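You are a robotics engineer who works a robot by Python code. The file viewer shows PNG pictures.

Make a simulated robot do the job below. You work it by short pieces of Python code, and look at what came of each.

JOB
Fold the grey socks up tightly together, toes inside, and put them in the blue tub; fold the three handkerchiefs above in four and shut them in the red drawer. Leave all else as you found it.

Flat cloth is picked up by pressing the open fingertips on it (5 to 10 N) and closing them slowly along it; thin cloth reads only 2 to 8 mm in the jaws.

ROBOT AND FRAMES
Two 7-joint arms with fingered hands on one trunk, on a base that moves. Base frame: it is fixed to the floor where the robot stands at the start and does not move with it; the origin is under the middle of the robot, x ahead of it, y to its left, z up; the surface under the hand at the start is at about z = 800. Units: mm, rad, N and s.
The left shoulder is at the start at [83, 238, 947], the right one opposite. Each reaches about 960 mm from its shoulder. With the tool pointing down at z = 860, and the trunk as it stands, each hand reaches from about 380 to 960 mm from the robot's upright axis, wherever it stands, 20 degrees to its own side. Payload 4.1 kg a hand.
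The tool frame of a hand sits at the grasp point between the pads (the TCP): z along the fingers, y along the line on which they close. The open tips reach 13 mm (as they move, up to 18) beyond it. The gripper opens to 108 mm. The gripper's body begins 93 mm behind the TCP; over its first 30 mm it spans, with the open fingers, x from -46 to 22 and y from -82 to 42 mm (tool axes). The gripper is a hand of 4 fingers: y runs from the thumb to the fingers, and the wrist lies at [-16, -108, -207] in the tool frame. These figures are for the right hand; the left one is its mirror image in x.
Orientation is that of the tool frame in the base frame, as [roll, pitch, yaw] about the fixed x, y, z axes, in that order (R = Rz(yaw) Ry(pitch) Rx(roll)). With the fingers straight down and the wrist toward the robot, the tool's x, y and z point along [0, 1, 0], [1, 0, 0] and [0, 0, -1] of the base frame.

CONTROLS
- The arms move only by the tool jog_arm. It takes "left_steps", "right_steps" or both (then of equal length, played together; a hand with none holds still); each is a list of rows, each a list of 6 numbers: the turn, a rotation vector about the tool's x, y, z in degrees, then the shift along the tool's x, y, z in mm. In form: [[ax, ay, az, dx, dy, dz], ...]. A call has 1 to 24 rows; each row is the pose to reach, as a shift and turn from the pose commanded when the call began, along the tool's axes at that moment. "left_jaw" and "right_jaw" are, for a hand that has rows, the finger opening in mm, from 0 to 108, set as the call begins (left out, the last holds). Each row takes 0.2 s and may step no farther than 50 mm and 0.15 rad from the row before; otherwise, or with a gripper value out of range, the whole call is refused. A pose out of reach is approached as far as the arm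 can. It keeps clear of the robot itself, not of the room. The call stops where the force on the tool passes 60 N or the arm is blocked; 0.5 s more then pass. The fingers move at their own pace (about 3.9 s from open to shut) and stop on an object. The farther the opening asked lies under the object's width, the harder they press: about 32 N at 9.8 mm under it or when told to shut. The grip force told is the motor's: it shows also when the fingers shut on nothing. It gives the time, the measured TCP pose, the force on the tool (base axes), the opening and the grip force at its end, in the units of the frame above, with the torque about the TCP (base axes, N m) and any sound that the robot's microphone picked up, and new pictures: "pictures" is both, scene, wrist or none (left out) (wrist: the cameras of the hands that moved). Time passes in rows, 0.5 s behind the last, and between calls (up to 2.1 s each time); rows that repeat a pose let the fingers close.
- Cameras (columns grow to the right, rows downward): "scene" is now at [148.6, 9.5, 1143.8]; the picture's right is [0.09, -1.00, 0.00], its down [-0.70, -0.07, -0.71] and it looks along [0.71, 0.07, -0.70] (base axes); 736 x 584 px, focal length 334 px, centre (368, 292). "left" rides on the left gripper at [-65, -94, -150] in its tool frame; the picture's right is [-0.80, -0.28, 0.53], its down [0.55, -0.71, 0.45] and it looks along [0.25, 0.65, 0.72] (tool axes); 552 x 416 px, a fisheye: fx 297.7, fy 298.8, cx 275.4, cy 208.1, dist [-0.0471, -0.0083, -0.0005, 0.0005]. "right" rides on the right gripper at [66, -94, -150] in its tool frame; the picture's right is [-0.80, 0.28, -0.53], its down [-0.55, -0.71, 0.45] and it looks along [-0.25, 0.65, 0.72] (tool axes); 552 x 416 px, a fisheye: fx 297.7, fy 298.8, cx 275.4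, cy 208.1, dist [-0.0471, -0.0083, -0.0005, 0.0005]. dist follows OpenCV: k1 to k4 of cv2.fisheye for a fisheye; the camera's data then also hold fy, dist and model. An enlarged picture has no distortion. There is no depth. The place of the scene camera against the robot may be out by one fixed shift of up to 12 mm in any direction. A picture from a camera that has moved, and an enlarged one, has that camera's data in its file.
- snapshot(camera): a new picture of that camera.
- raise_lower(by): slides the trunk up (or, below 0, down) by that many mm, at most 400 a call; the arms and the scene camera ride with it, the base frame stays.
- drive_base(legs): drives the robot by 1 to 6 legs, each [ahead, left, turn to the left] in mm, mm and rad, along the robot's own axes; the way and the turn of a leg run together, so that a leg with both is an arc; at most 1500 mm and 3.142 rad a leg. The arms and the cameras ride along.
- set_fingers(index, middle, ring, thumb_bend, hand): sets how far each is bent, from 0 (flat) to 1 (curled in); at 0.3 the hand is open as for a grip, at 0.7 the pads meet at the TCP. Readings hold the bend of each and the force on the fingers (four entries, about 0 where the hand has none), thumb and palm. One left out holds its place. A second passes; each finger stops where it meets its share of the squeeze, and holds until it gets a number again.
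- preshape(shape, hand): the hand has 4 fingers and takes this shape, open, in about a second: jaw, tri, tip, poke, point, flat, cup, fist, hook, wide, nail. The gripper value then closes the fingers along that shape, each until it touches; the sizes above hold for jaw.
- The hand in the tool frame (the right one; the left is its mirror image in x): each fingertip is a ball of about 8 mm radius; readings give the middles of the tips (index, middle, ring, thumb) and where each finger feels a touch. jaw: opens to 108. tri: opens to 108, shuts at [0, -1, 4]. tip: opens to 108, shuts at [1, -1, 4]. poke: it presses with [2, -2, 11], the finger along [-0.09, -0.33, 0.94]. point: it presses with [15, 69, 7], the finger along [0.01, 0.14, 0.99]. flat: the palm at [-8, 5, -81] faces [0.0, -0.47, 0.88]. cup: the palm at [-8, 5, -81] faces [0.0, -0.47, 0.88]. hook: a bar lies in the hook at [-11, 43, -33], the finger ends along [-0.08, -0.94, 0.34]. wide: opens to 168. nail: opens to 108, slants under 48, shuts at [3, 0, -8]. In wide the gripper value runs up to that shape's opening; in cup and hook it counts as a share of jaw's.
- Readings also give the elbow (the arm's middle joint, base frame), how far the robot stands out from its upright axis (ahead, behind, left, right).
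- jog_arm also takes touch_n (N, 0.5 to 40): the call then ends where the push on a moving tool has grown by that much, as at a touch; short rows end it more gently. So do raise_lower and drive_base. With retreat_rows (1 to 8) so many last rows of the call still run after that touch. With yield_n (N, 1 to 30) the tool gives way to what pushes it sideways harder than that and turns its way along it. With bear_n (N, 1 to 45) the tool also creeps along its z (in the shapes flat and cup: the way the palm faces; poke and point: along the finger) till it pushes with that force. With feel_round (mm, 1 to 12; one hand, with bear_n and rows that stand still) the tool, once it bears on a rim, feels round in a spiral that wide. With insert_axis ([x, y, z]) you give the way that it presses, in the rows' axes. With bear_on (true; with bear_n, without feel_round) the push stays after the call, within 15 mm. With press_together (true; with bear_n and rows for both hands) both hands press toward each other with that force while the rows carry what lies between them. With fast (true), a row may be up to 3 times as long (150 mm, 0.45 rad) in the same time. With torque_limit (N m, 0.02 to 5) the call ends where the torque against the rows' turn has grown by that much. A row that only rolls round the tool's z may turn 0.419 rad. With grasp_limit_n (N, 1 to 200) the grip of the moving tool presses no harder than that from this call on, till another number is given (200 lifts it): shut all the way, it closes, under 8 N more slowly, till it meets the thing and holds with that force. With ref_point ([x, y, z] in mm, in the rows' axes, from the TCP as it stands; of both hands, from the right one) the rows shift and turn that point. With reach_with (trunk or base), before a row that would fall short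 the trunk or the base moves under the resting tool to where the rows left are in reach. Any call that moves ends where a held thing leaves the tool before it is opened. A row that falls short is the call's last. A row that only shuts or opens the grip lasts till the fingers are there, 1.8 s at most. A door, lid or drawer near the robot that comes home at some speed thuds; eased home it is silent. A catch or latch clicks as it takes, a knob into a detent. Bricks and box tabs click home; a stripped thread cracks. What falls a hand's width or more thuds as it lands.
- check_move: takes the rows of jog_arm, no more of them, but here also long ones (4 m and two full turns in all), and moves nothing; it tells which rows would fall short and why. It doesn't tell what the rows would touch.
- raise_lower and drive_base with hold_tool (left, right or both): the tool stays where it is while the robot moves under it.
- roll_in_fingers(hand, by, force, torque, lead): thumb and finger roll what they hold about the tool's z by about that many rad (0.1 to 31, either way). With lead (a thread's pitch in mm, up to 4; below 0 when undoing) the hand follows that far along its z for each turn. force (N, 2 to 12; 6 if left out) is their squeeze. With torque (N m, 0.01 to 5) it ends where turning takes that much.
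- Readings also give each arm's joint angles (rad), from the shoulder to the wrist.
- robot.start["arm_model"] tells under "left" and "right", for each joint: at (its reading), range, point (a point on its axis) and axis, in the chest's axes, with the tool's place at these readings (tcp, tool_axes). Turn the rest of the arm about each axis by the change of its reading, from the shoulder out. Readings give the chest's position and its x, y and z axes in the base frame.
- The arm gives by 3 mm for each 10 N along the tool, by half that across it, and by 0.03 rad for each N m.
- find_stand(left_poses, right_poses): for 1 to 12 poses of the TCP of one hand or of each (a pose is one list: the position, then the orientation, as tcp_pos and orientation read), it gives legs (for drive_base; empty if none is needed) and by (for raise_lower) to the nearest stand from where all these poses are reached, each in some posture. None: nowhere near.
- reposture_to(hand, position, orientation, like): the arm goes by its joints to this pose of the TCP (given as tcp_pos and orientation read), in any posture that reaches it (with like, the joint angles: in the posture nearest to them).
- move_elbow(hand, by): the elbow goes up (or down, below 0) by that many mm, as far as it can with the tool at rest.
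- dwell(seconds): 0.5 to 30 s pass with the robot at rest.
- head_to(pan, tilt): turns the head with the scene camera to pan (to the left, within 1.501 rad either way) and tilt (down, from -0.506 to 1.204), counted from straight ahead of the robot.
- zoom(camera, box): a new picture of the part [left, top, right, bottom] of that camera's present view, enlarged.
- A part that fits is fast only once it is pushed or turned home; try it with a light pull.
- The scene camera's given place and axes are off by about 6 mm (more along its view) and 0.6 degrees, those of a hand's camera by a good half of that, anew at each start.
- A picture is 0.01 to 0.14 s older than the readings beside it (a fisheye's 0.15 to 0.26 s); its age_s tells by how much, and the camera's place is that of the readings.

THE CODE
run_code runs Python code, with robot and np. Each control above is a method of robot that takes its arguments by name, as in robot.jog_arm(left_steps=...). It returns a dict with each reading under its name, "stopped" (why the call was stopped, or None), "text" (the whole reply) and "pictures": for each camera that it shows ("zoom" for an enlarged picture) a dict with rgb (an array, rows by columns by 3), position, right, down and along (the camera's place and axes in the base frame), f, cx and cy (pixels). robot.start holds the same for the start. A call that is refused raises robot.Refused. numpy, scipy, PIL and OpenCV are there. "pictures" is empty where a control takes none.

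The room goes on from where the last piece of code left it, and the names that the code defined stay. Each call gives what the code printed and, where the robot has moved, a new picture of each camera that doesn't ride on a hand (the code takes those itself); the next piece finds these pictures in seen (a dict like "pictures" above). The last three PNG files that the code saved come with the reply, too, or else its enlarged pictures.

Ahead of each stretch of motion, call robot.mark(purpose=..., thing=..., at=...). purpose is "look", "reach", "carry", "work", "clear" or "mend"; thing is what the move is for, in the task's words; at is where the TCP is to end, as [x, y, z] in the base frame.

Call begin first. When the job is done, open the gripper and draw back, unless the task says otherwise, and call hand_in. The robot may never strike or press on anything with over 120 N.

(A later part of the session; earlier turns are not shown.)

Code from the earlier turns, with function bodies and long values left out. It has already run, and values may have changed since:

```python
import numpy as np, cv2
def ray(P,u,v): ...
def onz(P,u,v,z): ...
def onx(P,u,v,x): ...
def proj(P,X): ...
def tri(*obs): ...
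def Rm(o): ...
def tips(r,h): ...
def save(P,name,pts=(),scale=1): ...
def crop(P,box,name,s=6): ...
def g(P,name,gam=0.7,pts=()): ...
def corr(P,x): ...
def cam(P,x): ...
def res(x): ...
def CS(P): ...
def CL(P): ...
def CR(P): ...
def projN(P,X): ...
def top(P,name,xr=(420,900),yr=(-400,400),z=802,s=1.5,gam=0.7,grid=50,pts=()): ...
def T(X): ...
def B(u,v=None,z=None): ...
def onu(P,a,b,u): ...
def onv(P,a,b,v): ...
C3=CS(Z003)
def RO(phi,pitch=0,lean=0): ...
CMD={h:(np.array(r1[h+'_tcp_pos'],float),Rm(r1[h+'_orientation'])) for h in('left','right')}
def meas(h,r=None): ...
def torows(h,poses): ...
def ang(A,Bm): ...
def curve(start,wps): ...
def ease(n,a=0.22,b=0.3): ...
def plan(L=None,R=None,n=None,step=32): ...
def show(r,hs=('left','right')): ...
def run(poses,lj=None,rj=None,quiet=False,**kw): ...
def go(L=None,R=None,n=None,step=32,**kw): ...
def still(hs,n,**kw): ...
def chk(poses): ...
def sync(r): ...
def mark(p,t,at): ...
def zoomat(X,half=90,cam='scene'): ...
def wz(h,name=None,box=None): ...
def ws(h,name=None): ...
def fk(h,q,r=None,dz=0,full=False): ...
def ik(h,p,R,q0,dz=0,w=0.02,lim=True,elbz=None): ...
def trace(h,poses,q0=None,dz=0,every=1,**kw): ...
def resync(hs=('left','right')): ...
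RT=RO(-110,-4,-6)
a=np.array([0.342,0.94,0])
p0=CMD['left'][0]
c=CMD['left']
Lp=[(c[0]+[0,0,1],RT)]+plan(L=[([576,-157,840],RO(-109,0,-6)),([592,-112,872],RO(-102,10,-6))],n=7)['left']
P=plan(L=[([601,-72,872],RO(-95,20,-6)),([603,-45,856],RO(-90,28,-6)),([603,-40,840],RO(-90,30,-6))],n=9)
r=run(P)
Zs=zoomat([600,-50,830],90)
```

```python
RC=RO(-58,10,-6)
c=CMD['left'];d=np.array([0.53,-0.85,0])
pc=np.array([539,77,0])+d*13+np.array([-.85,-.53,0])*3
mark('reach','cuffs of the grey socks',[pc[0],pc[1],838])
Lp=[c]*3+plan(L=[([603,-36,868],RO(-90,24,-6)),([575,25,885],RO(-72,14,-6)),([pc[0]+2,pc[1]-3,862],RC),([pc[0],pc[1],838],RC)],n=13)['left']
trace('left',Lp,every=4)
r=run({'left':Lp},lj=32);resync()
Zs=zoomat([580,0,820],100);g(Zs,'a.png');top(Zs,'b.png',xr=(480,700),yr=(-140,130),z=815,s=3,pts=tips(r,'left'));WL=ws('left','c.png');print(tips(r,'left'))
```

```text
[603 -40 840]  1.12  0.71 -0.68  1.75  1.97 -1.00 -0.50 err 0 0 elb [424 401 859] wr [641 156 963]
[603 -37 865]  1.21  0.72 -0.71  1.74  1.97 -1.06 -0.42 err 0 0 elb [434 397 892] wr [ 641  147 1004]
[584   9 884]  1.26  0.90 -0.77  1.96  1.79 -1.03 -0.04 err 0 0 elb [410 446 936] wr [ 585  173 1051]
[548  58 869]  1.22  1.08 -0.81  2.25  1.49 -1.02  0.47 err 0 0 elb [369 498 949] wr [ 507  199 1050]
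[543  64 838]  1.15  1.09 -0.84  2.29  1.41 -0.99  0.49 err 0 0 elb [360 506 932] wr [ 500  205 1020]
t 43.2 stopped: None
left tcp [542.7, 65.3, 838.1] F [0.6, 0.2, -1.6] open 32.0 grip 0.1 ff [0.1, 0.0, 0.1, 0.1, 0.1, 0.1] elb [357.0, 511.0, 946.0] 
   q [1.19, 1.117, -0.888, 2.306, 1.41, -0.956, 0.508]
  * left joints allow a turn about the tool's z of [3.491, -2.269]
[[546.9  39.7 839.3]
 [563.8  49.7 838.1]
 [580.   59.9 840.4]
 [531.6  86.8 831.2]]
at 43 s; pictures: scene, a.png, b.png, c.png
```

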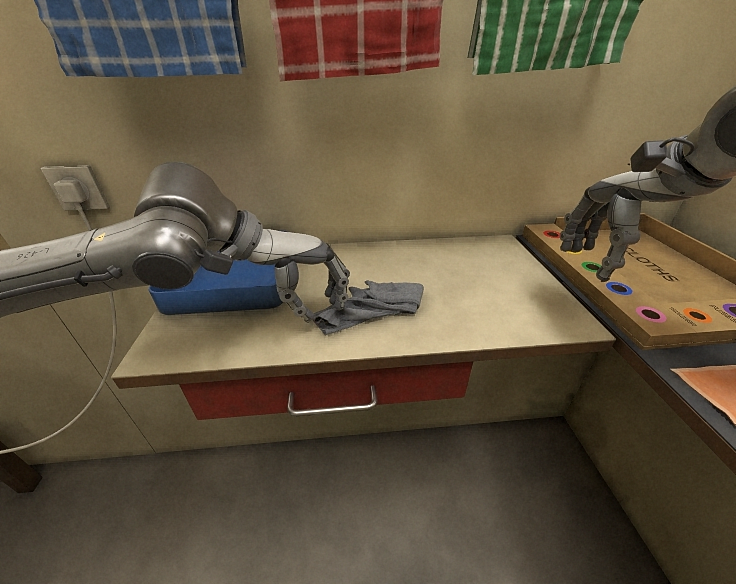

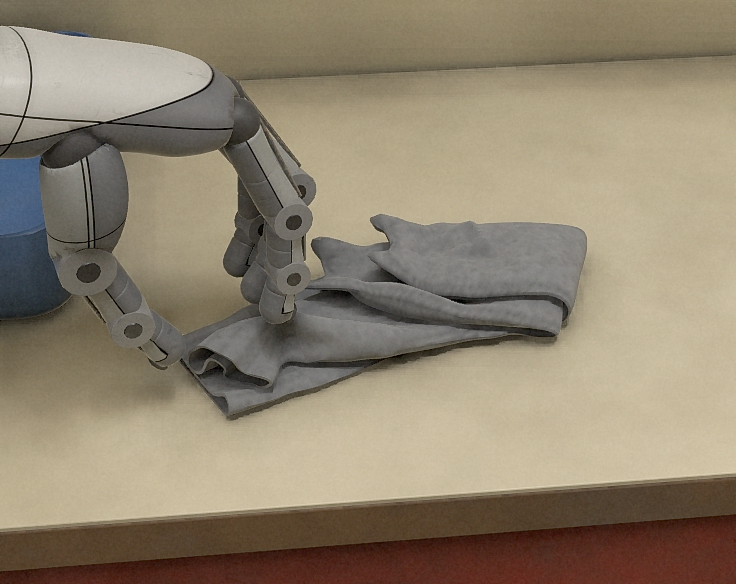

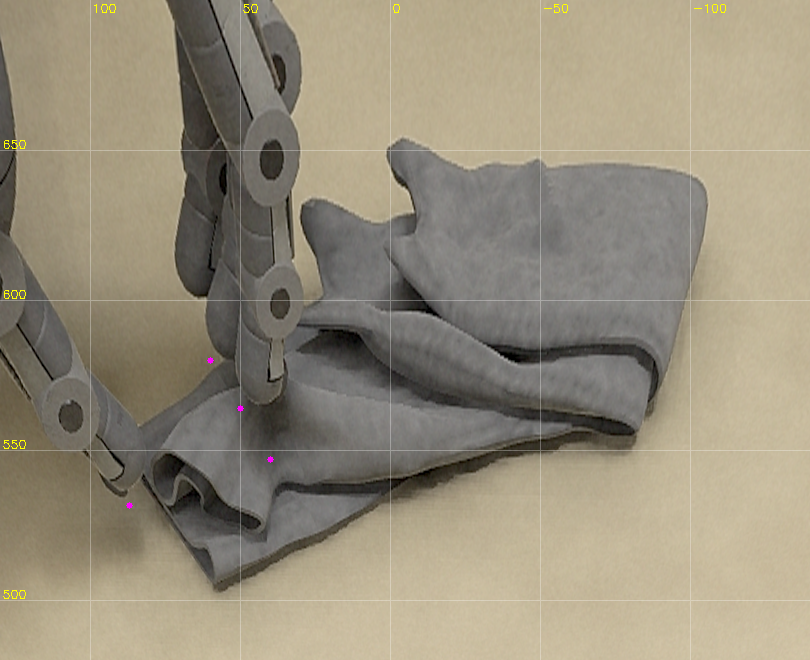

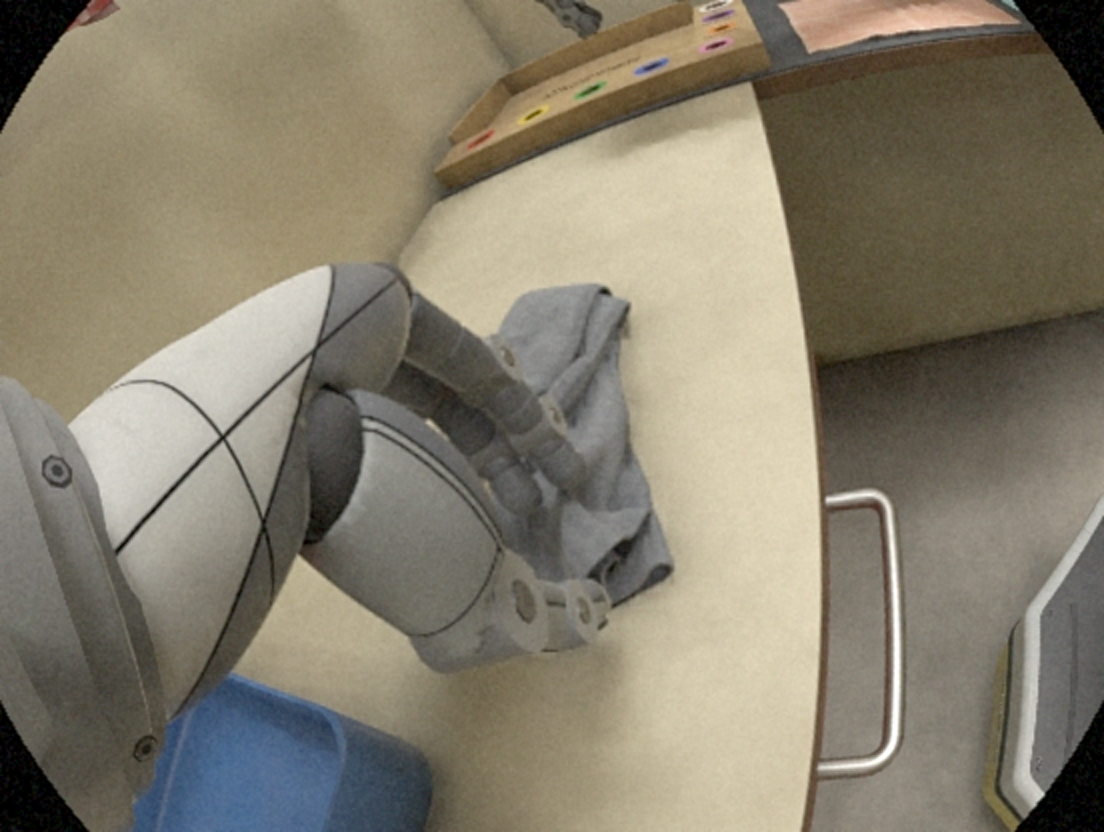

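```python
WLh=WL
ZR=wz('right','b.png',box=[0,90,130,188])
ZL=wz('left','c.png',box=[220,125,400,261])
Zs2=zoomat([600,-20,820],65);g(Zs2,'a.png')
print('handle',[ (T(X),e) for X,e in [tri((CL(WLh) if 0 else WLh,893/2,630/2),(C3,374,447))]])
```

```text
handle [(array([444.9,  10.7, 716.9]), [3.0, 3.0])]
at 43 s; pictures: b.png, c.png, a.png
```

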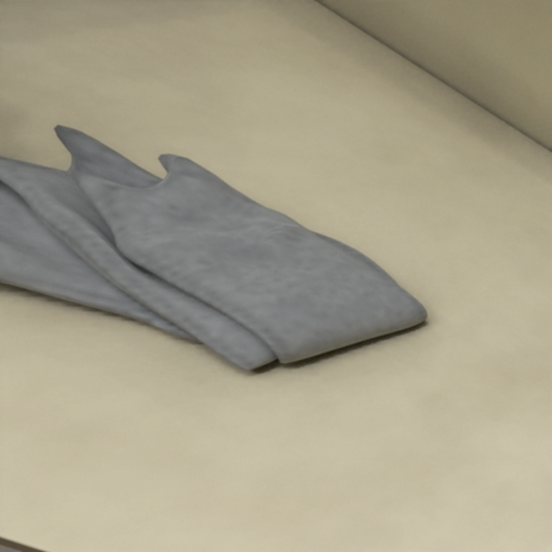

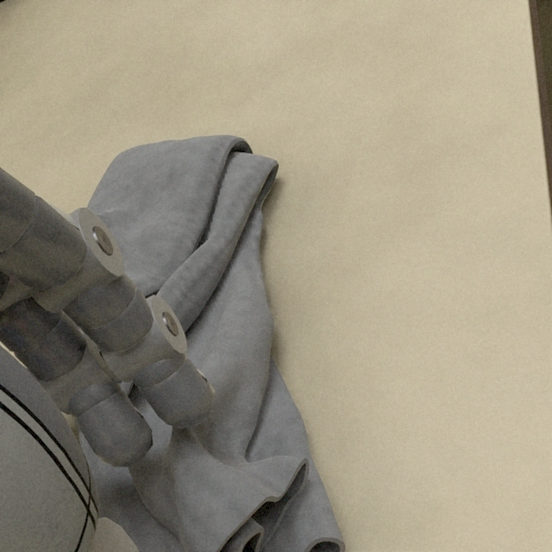

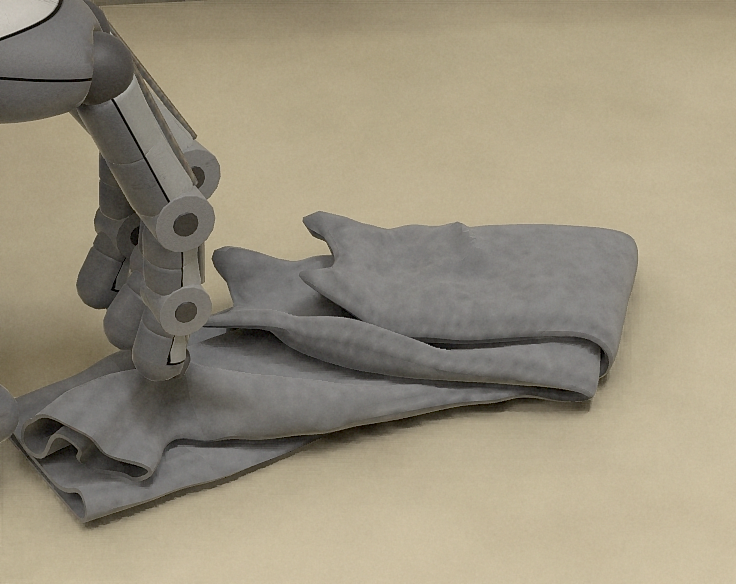

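```python
for n,(a,b) in dict(topfar=((308,216),(163,157)),topnear=((303,275),(78,178)),lowfar=((216,251),(57,127)),creaseN=((588,397),(250,370)),creaseF=((635,250),(426,316))).items():
    print(n,tri((Zs2,*a),(ZR,*b)))
print(tri((Zs2,607,355),(ZL,240,140)),tri((Zs2,593,388),(ZL,275,163)),tri((Zs2,150,476),(ZL,306,462)),tri((Zs2,84,515),(ZL,343,543)))
print(onz(Zs2,205,323,822))
```

```text
topfar (array([622.4,  -1. , 833.9]), [0.3, 0.3])
topnear (array([593.2,   0.4, 832.5]), [0.2, 0.2])
lowfar (array([609.6,  27.4, 830.7]), [0.4, 0.4])
creaseN (array([565.9, -83.3, 807.1]), [0.3, 0.3])
creaseF (array([ 636.2, -106.3,  810.7]), [0.2, 0.2])
(array([575.8, -89.4, 815.7]), [0.4, 0.4]) (array([565.8, -84.1, 808.4]), [1.9, 1.9]) (array([525.6,  42.7, 812.8]), [0.5, 0.5]) (array([515.4,  60.6, 807.6]), [0.9, 0.9])
[583.9  29.7 822. ]
at 43 s; pictures: none, as the robot has not moved
```

```python
mark('reach','cuffs of the grey socks',[550,53,814])
r=go(L=[([543,65,812.5],RC)],n=5)
print(tips(r,'left'))
p0=CMD['left'][0]
r=run({'left':[(p0+d*14*min(1,(i+.5)/6),RC) for i in range(9)]},bear_n=7,lj=0)
print(tips(r,'left'))
Zs=zoomat([560,40,815],70);g(Zs,'a.png');wz('left','b.png');
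```

```text
t 44.5 stopped: None
left tcp [542.6, 66.2, 816.4] F [0.4, 1.6, 6.5] open 32.3 grip 0.0 ff [0.1, 0.0, 0.0, 0.0, 7.9, 0.0] elb [355.0, 512.0, 932.0] 
   q [1.147, 1.107, -0.909, 2.311, 1.353, -0.937, 0.506]
  * left_touch [None, None, None, [-1.7, -27.1, 13.2]]
  * left joints allow a turn about the tool's z of [3.491, -2.269]
[[546.7  40.6 817.6]
 [563.6  50.6 816.4]
 [579.9  60.7 818.8]
 [531.9  86.2 809.9]]
t 46.9 stopped: None
left tcp [550.4, 53.6, 814.1] F [-1.2, 1.2, 5.4] open 0.0 grip 32.0 ff [0.0, 0.1, 0.0, 0.0, 0.0, 0.0] elb [366.0, 501.0, 927.0] 
   q [1.159, 1.066, -0.923, 2.285, 1.33, -0.946, 0.517]
  * left_mean force [-0.98, 1.58, 5.42]
  * right_mean force [-0.19, -2.78, 1.27]
  * left joints allow a turn about the tool's z of [3.491, -2.269]
[[543.9  43.2 810.7]
 [561.9  57.8 811.3]
 [573.6  66.9 811.5]
 [546.9  58.4 810.1]]
at 47 s; pictures: scene, a.png, b.png
```

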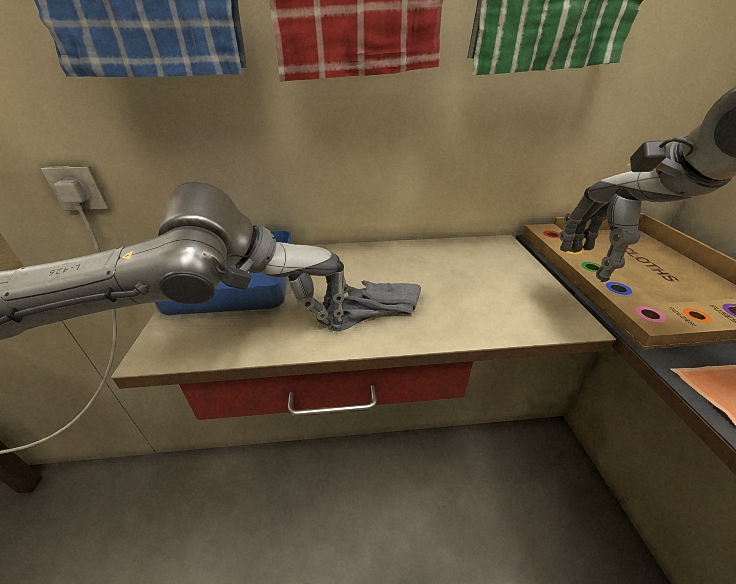

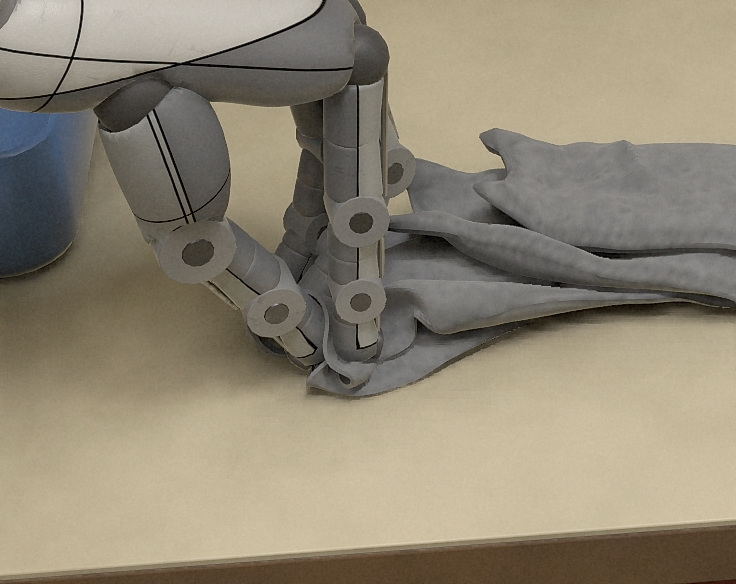

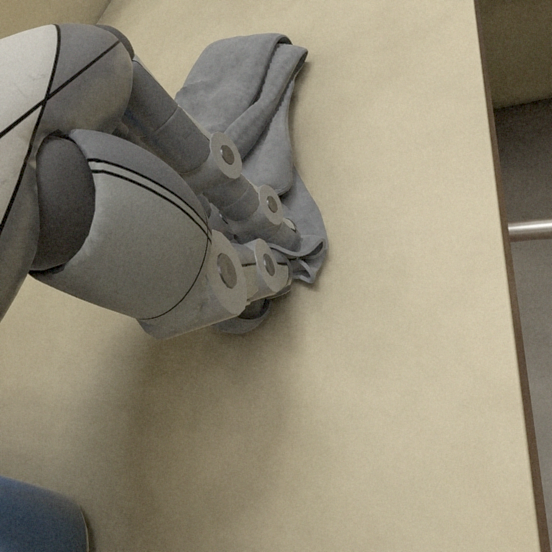

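```python
mark('work','grey socks: fold the cuffs over the toes',[590,-8,890])
P=plan(L=[([558,44,848],RO(-60,6,-6)),([574,20,878],RO(-66,-3,-6)),([590,-8,892],RO(-72,-12,-6))],n=8)
r=run(P);resync()
Zs=zoomat([590,-20,840],80);g(Zs,'a.png');wz('left','b.png');wz('right','c.png',box=[0,60,150,173]);
```

```text
t 49.0 stopped: None
left tcp [589.2, -8.0, 890.8] F [-1.1, 2.2, -0.9] open 0.0 grip 31.8 ff [0.0, 0.1, 0.0, 0.1, 0.0, 0.1] elb [449.0, 359.0, 1020.0] 
   q [1.585, 0.74, -0.99, 1.761, 1.791, -1.401, 0.182]
  * left joints allow a turn about the tool's z of [1.396, -2.967]
at 49 s; pictures: scene, a.png, b.png, c.png
```

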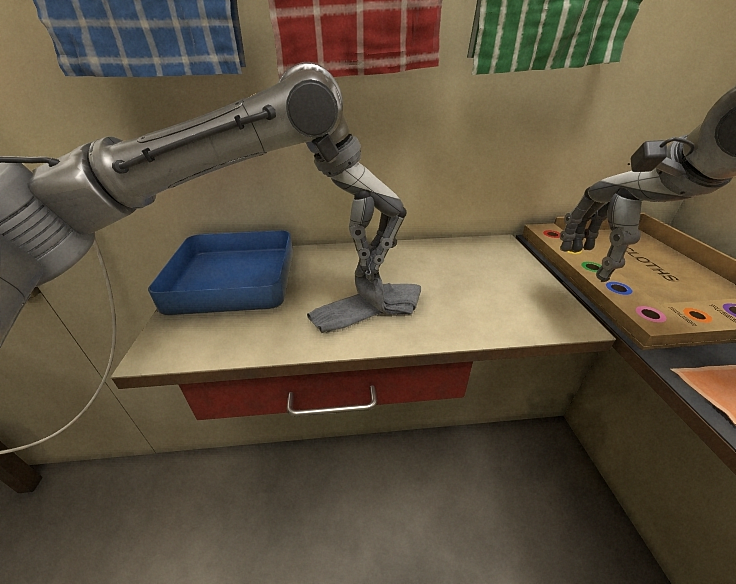

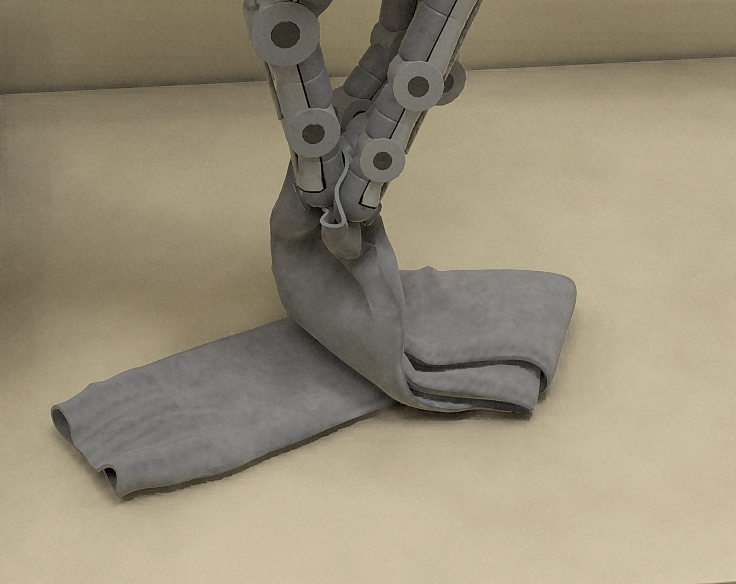

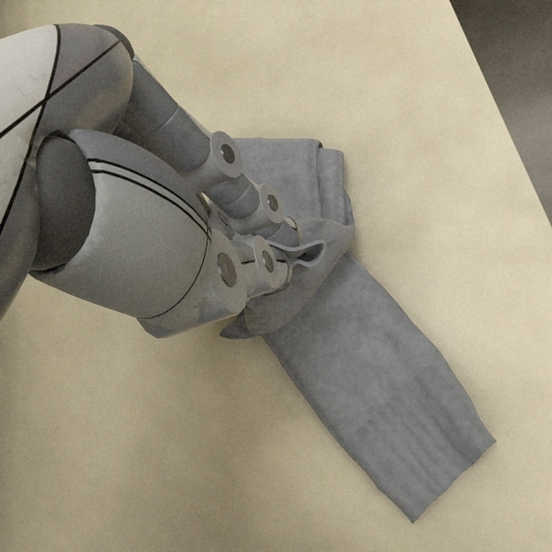

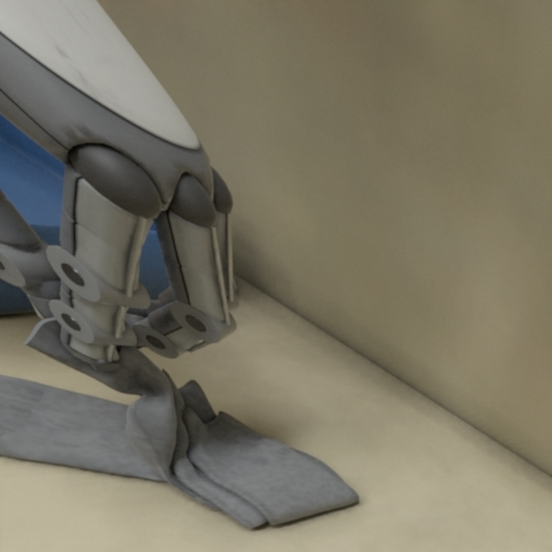

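```python
mark('work','grey socks: fold the cuffs over the toes',[604,-88,848])
P=plan(L=[([600,-52,884],RO(-80,-24,-6)),([604,-82,862],RO(-86,-32,-6)),([604,-88,848],RO(-87,-34,-6))],n=8)
trace('left',P['left'],every=7)
r=run(P);resync()
Zs=zoomat([590,-30,830],80);g(Zs,'a.png');wz('left','b.png');wz('right','c.png',box=[0,80,150,193]);print(tips(r,'left'))
```

```text
[592 -14 892]  1.60  0.70 -1.00  1.70  1.80 -1.43  0.14 err 0 0 elb [ 454  343 1023] wr [ 611   51 1116]
[604 -88 848]  1.75  0.31 -1.16  1.25  1.80 -1.68 -0.13 err 0 0 elb [ 466  181 1030] wr [ 643 -110 1078]
t 51.5 stopped: None
left tcp [603.7, -88.2, 847.2] F [-1.6, 1.5, -0.8] open 0.0 grip 32.3 ff [0.1, 0.1, 0.0, 0.1, 0.0, 0.1] elb [467.0, 186.0, 1029.0] 
   q [1.742, 0.314, -1.15, 1.272, 1.789, -1.686, -0.113]
  * left joints allow a turn about the tool's z of [0.698, -2.094]
[[592.5 -90.5 841.1]
 [615.6 -86.7 843.7]
 [630.3 -85.5 844.5]
 [601.  -82.5 848.5]]
at 52 s; pictures: scene, a.png, b.png, c.png
```

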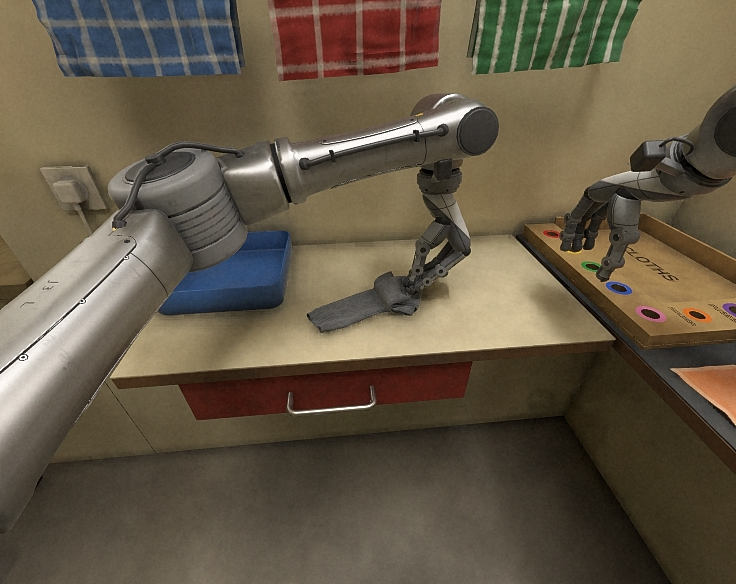

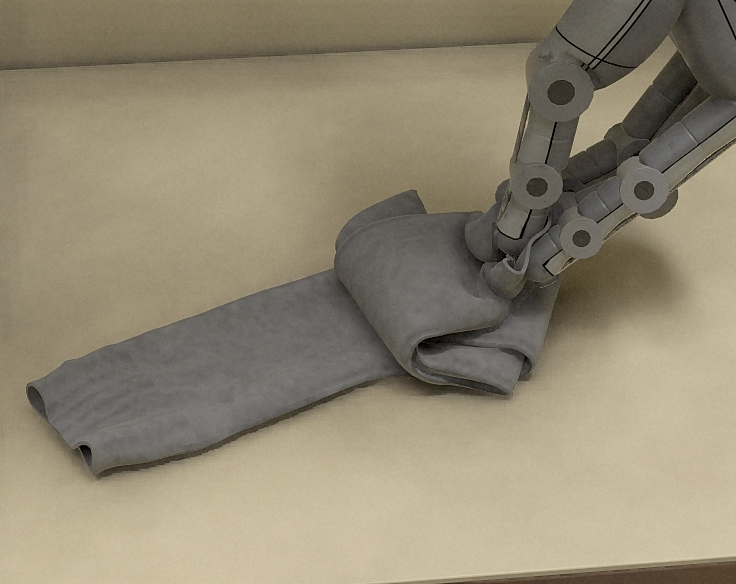

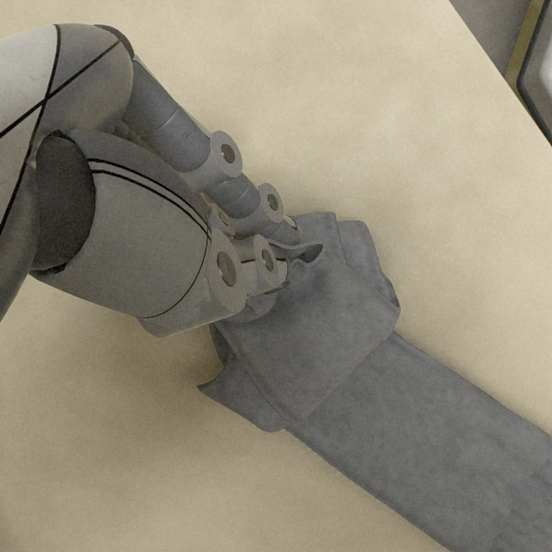

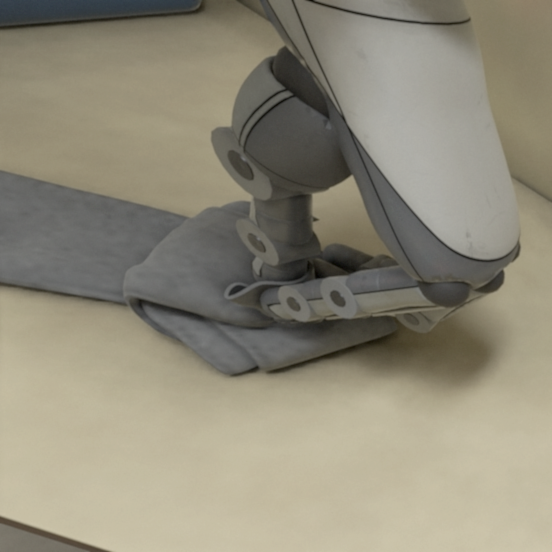

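```python
ZL=wz('left')
print('spike',tri((Zs,414,191),(ZL,198,387)),'crease near',tri((Zs,413,350),(ZL,396,320)),'crease far',tri((Zs,336,245),(ZL,272,430)))
top(ZL,'a.png',xr=(500,700),yr=(-140,110),z=835,s=3.5,pts=tips(r,'left'))
WL=ws('left');top(WL,'b.png',xr=(490,700),yr=(-140,120),z=806,s=3.5)
top(Zs,'c.png',xr=(490,700),yr=(-140,120),z=806,s=3.5)
```

```text
spike (array([653.5, -49. , 833.9]), [0.1, 0.1]) crease near (array([568.1, -41.8, 821.9]), [2.3, 2.3]) crease far (array([637.4, -17.3, 819.5]), [0.4, 0.4])
at 52 s; pictures: a.png, b.png, c.png
```

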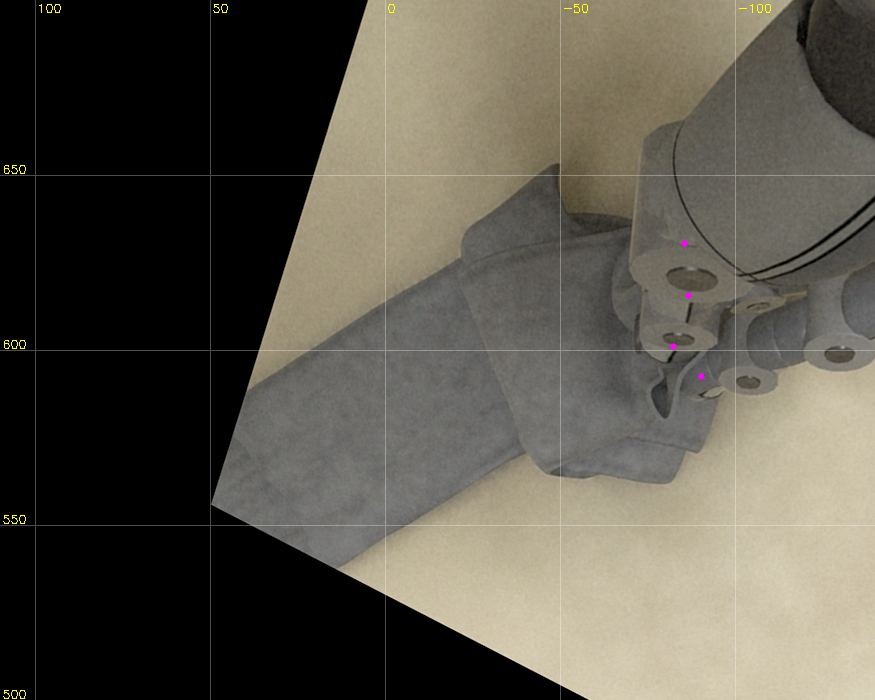

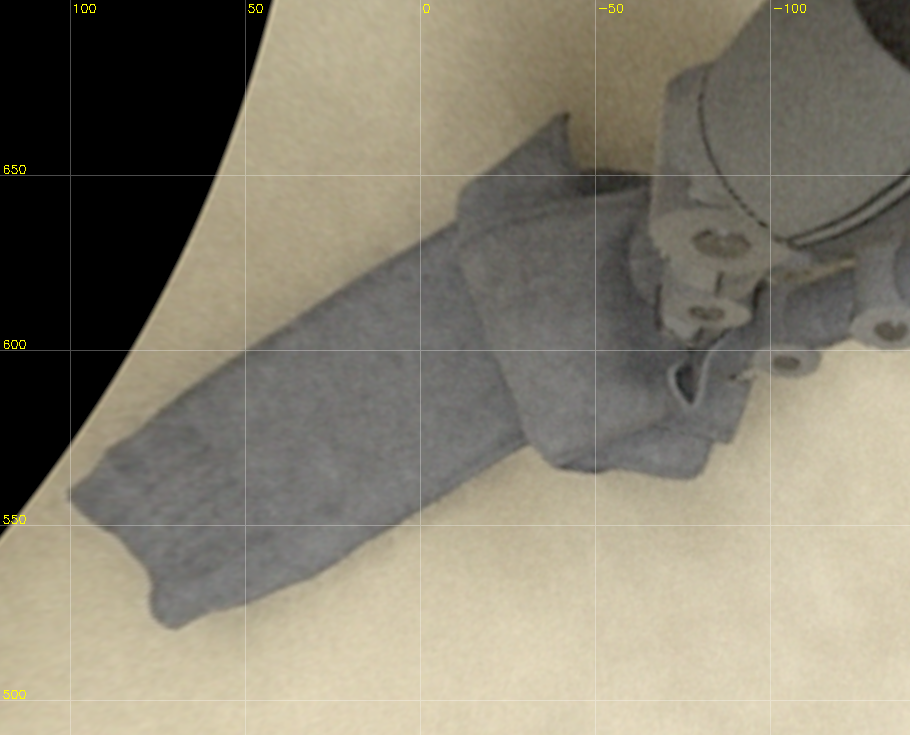

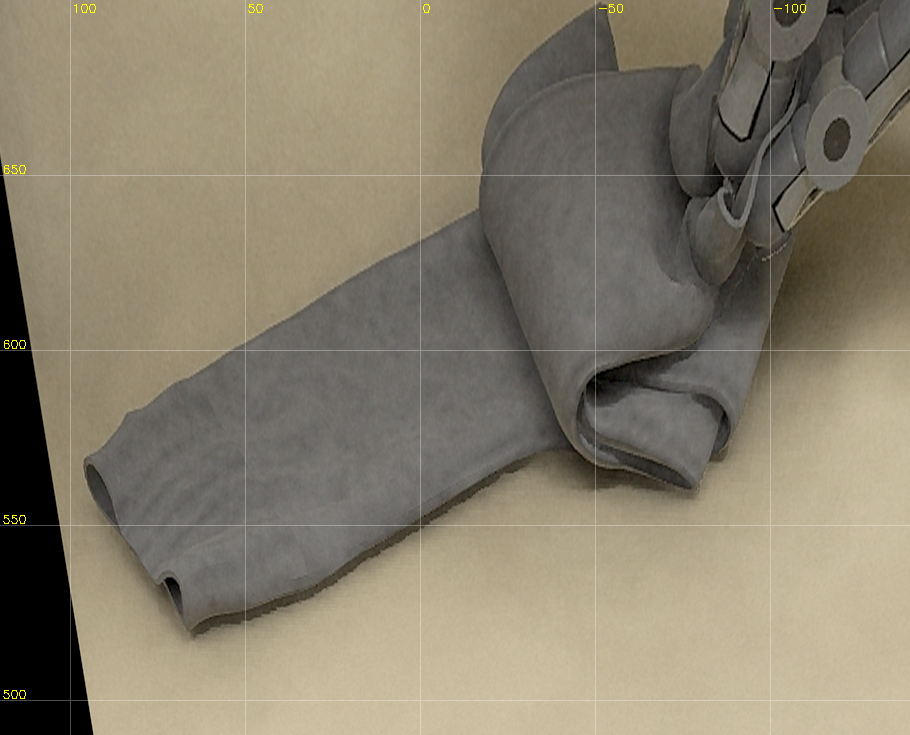

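```python
r=go(L=[([615,-88,844],RO(-82,-34,-6))],n=4);resync()
RC=RO(-60,2,-6);d=np.array([0.5,-0.866,0])
pc=np.array([544,81,0])+d*28+np.array([-.866,-.5,0])*3
mark('reach','cuff of the lower grey sock',[pc[0],pc[1],826])
c=CMD['left']
Lp=[c]*3+plan(L=[([617,-108,868],RO(-82,-32,-6)),([612,-85,910],RO(-78,-22,-6)),([575,20,895],RO(-65,-4,-6)),([pc[0],pc[1]-2,852],RC),([pc[0],pc[1],826],RC)],n=17)['left']
r=run({'left':Lp},lj=32);resync()
Zs=zoomat([590,-20,820],85);g(Zs,'a.png');ZR=wz('right','b.png',box=[0,80,150,193]);WL=ws('left','c.png');print(tips(r,'left'))
```

```text
t 53.0 stopped: None
left tcp [614.9, -88.5, 843.5] F [-1.4, 1.2, -1.0] open 0.0 grip 32.0 ff [0.0, 0.0, 0.0, 0.0, 0.0, 0.0] elb [466.0, 180.0, 1030.0] 
   q [1.754, 0.3, -1.176, 1.21, 1.792, -1.674, -0.077]
  * left joints allow a turn about the tool's z of [0.524, -1.92]
t 58.1 stopped: None
left tcp [554.7, 55.0, 825.1] F [1.0, 0.9, 0.0] open 33.7 grip 0.0 ff [0.1, 0.1, 0.1, 0.1, 0.1, 0.1] elb [386.0, 480.0, 957.0] 
   q [1.288, 1.03, -0.955, 2.196, 1.506, -1.077, 0.447]
  * left joints allow a turn about the tool's z of [3.316, -3.316]
[[557.8  29.1 822.8]
 [575.8  38.9 820.6]
 [591.4  47.6 822.5]
 [544.1  76.7 821.1]]
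at 58 s; pictures: scene, a.png, b.png, c.png
```

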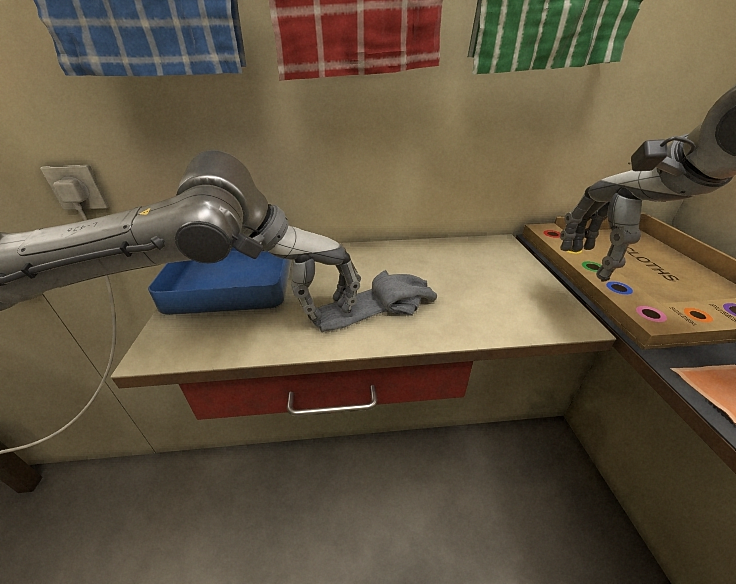

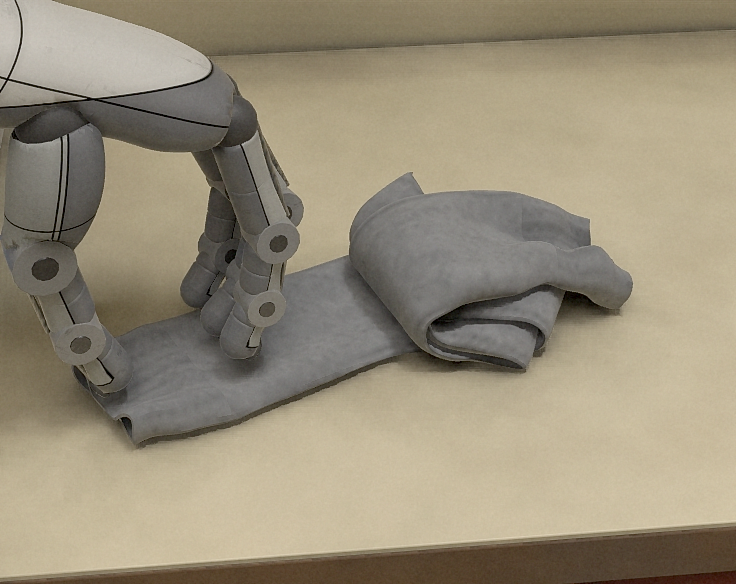

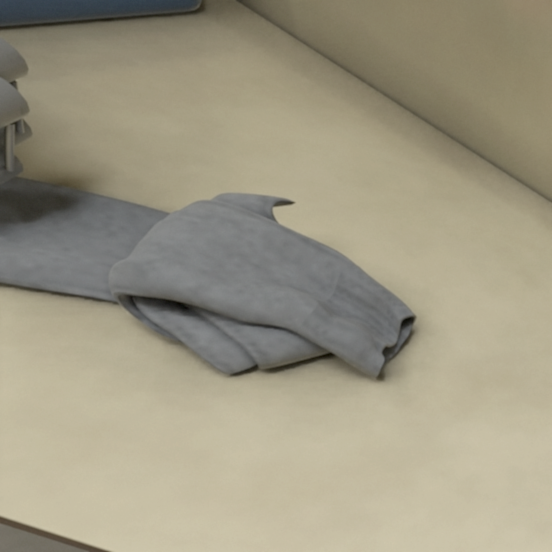

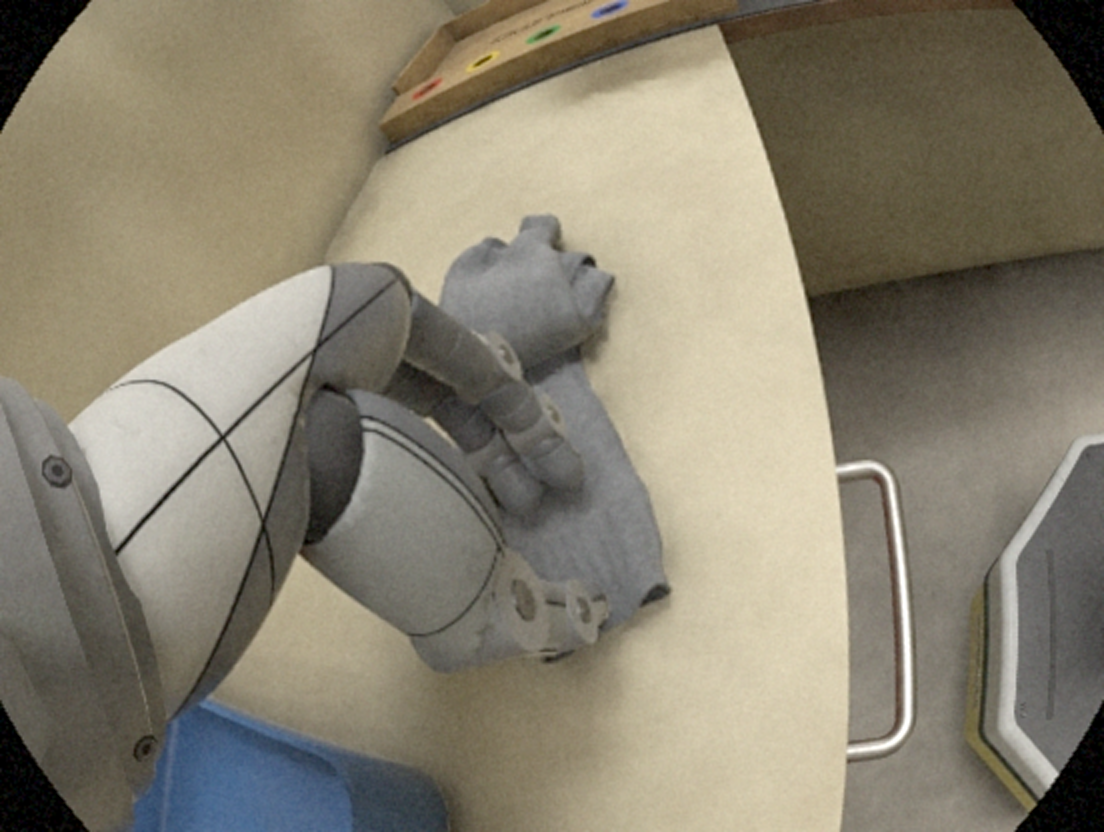

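```python
mark('reach','cuff of the lower grey sock',[562,36,813])
r=go(L=[([553.5,50,811],RC)],n=4)
print(tips(r,'left'))
p0=CMD['left'][0]
r=run({'left':[(p0+d*14*min(1,(i+.5)/6),RC) for i in range(9)]},bear_n=7,lj=0)
print(tips(r,'left'))
Zs=zoomat([560,30,815],70);g(Zs,'a.png');wz('left','b.png');
```

```text
t 59.4 stopped: None
left tcp [553.5, 50.5, 813.9] F [-0.6, 4.0, 4.6] open 32.3 grip 6.6 ff [0.0, 0.1, 0.0, 0.0, 0.1, 0.0] elb [389.0, 477.0, 954.0] 
   q [1.283, 1.019, -0.984, 2.199, 1.471, -1.061, 0.461]
  * left joints allow a turn about the tool's z of [3.316, -2.443]
[[556.9  28.3 811.7]
 [573.6  34.4 810.3]
 [587.3  45.9 811.3]
 [543.5  70.2 811.3]]
t 61.7 stopped: None
left tcp [560.6, 37.8, 812.5] F [-1.8, 4.0, 7.4] open 3.1 grip 32.0 ff [0.1, 0.0, 0.0, 0.0, 0.0, 0.1] elb [397.0, 467.0, 950.0] 
   q [1.29, 0.984, -0.995, 2.173, 1.447, -1.058, 0.469]
  * left_mean force [-1.86, 4.26, 7.7]
  * right_mean force [-0.92, -1.58, 1.64]
  * left joints allow a turn about the tool's z of [3.316, -3.316]
[[556.1  23.1 809.1]
 [573.3  35.3 808.7]
 [586.2  48.9 810.6]
 [558.4  36.6 814.3]]
at 62 s; pictures: scene, a.png, b.png
```

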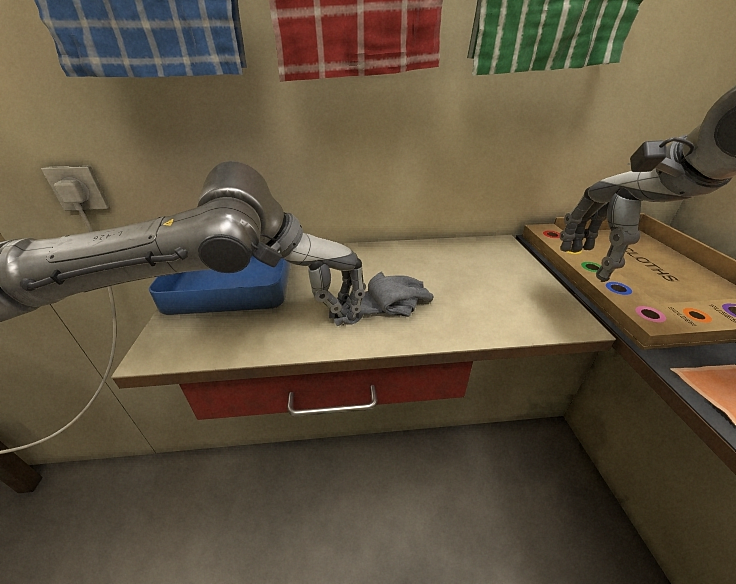

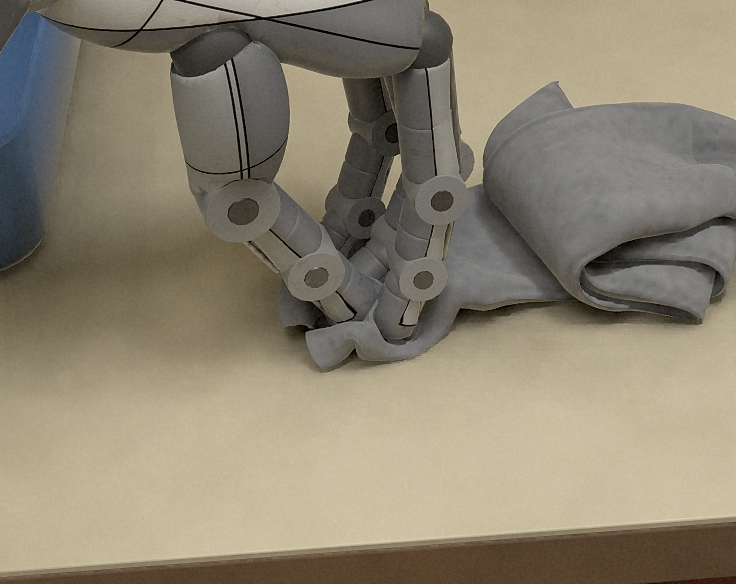

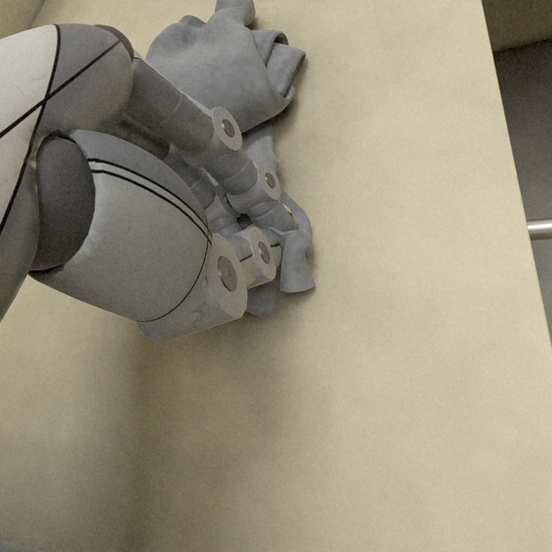

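```python
mark('work','grey socks: fold the second cuff over',[622,-52,858])
P=plan(L=[([565,31,846],RO(-60,0,-6)),([590,-5,882],RO(-62,-14,-6)),([614,-40,876],RO(-66,-30,-6)),([622,-52,860],RO(-68,-38,-6))],n=13)
r=run(P);resync()
Zs=zoomat([600,-50,830],75);g(Zs,'a.png');ZL=wz('left','b.png');wz('right','c.png',box=[0,80,150,193]);print(tips(r,'left'))
```

```text
t 64.8 stopped: None
left tcp [621.2, -52.1, 857.6] F [-2.7, 0.6, -0.4] open 1.0 grip 31.3 ff [0.1, 0.1, 0.0, 0.1, 0.0, 0.1] elb [467.0, 203.0, 1038.0] 
   q [1.754, 0.363, -1.183, 1.215, 1.803, -1.731, 0.122]
  * left joints allow a turn about the tool's z of [0.698, -1.745]
[[614.2 -62.3 846.6]
 [632.4 -51.3 849.7]
 [645.9 -42.4 853.6]
 [618.5 -54.4 856.6]]
at 65 s; pictures: scene, a.png, b.png, c.png
```

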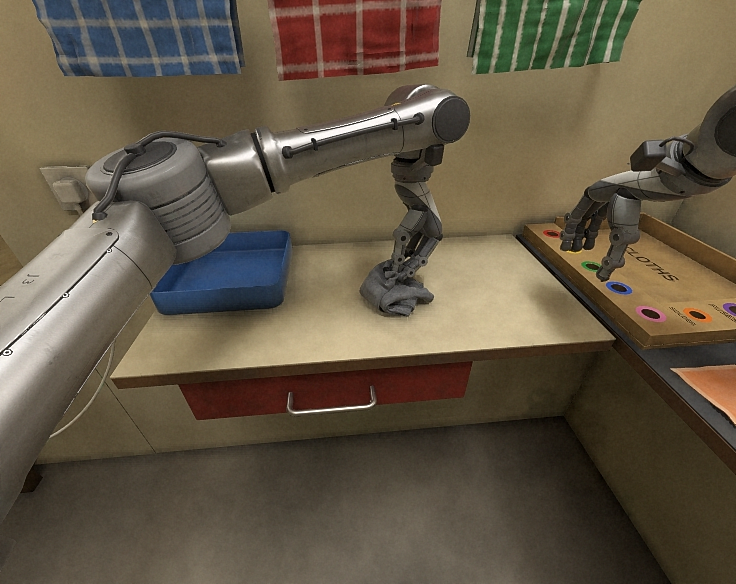

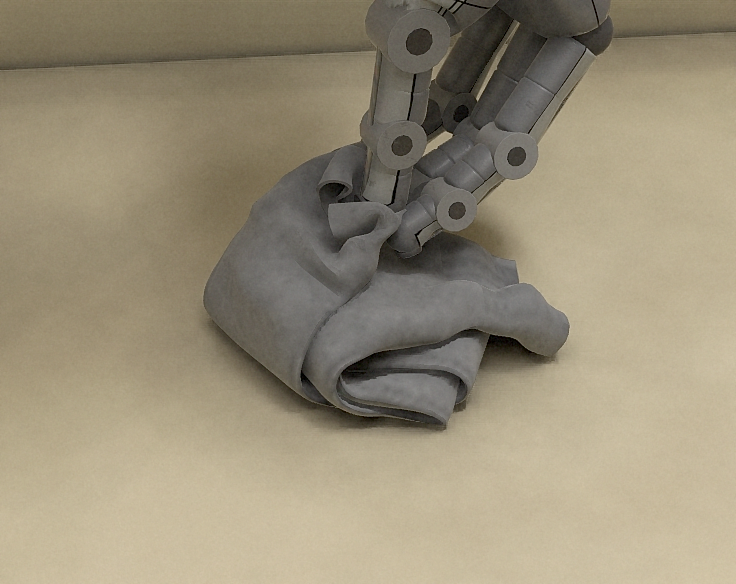

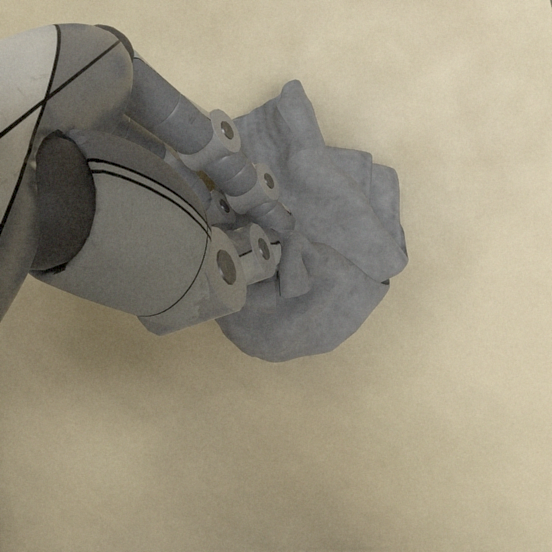

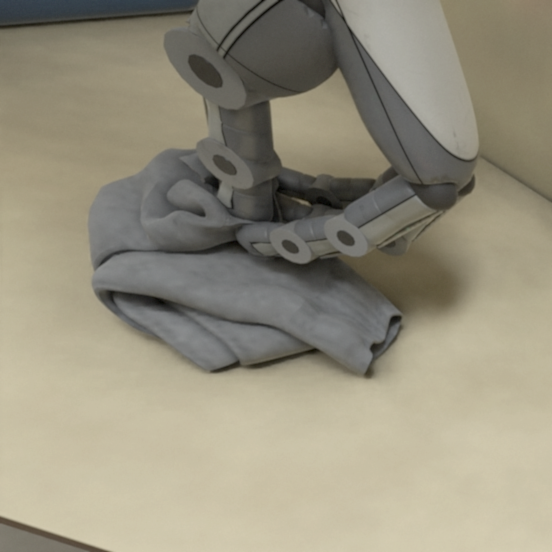

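```python
mark('work','grey socks: snug the bundle',[628,-72,854])
r=go(L=[([628,-72,855],RO(-72,-38,-6))],n=5);resync()
Zs=zoomat([600,-50,830],75);g(Zs,'a.png');ZL=wz('left','b.png');wz('right','c.png',box=[0,80,150,193]);print(tips(r,'left'))
```

```text
t 66.3 stopped: None
left tcp [628.6, -71.4, 855.3] F [-1.0, 0.3, -0.7] open 0.7 grip 32.3 ff [0.1, 0.1, 0.0, 0.0, 0.1, 0.0] elb [464.0, 173.0, 1036.0] 
   q [1.772, 0.286, -1.182, 1.105, 1.784, -1.744, 0.019]
  * left joints allow a turn about the tool's z of [0.524, -1.745]
[[620.9 -81.  844.2]
 [638.9 -72.4 847.6]
 [654.4 -63.3 851.9]
 [625.8 -73.5 854.3]]
at 66 s; pictures: scene, a.png, b.png, c.png
```

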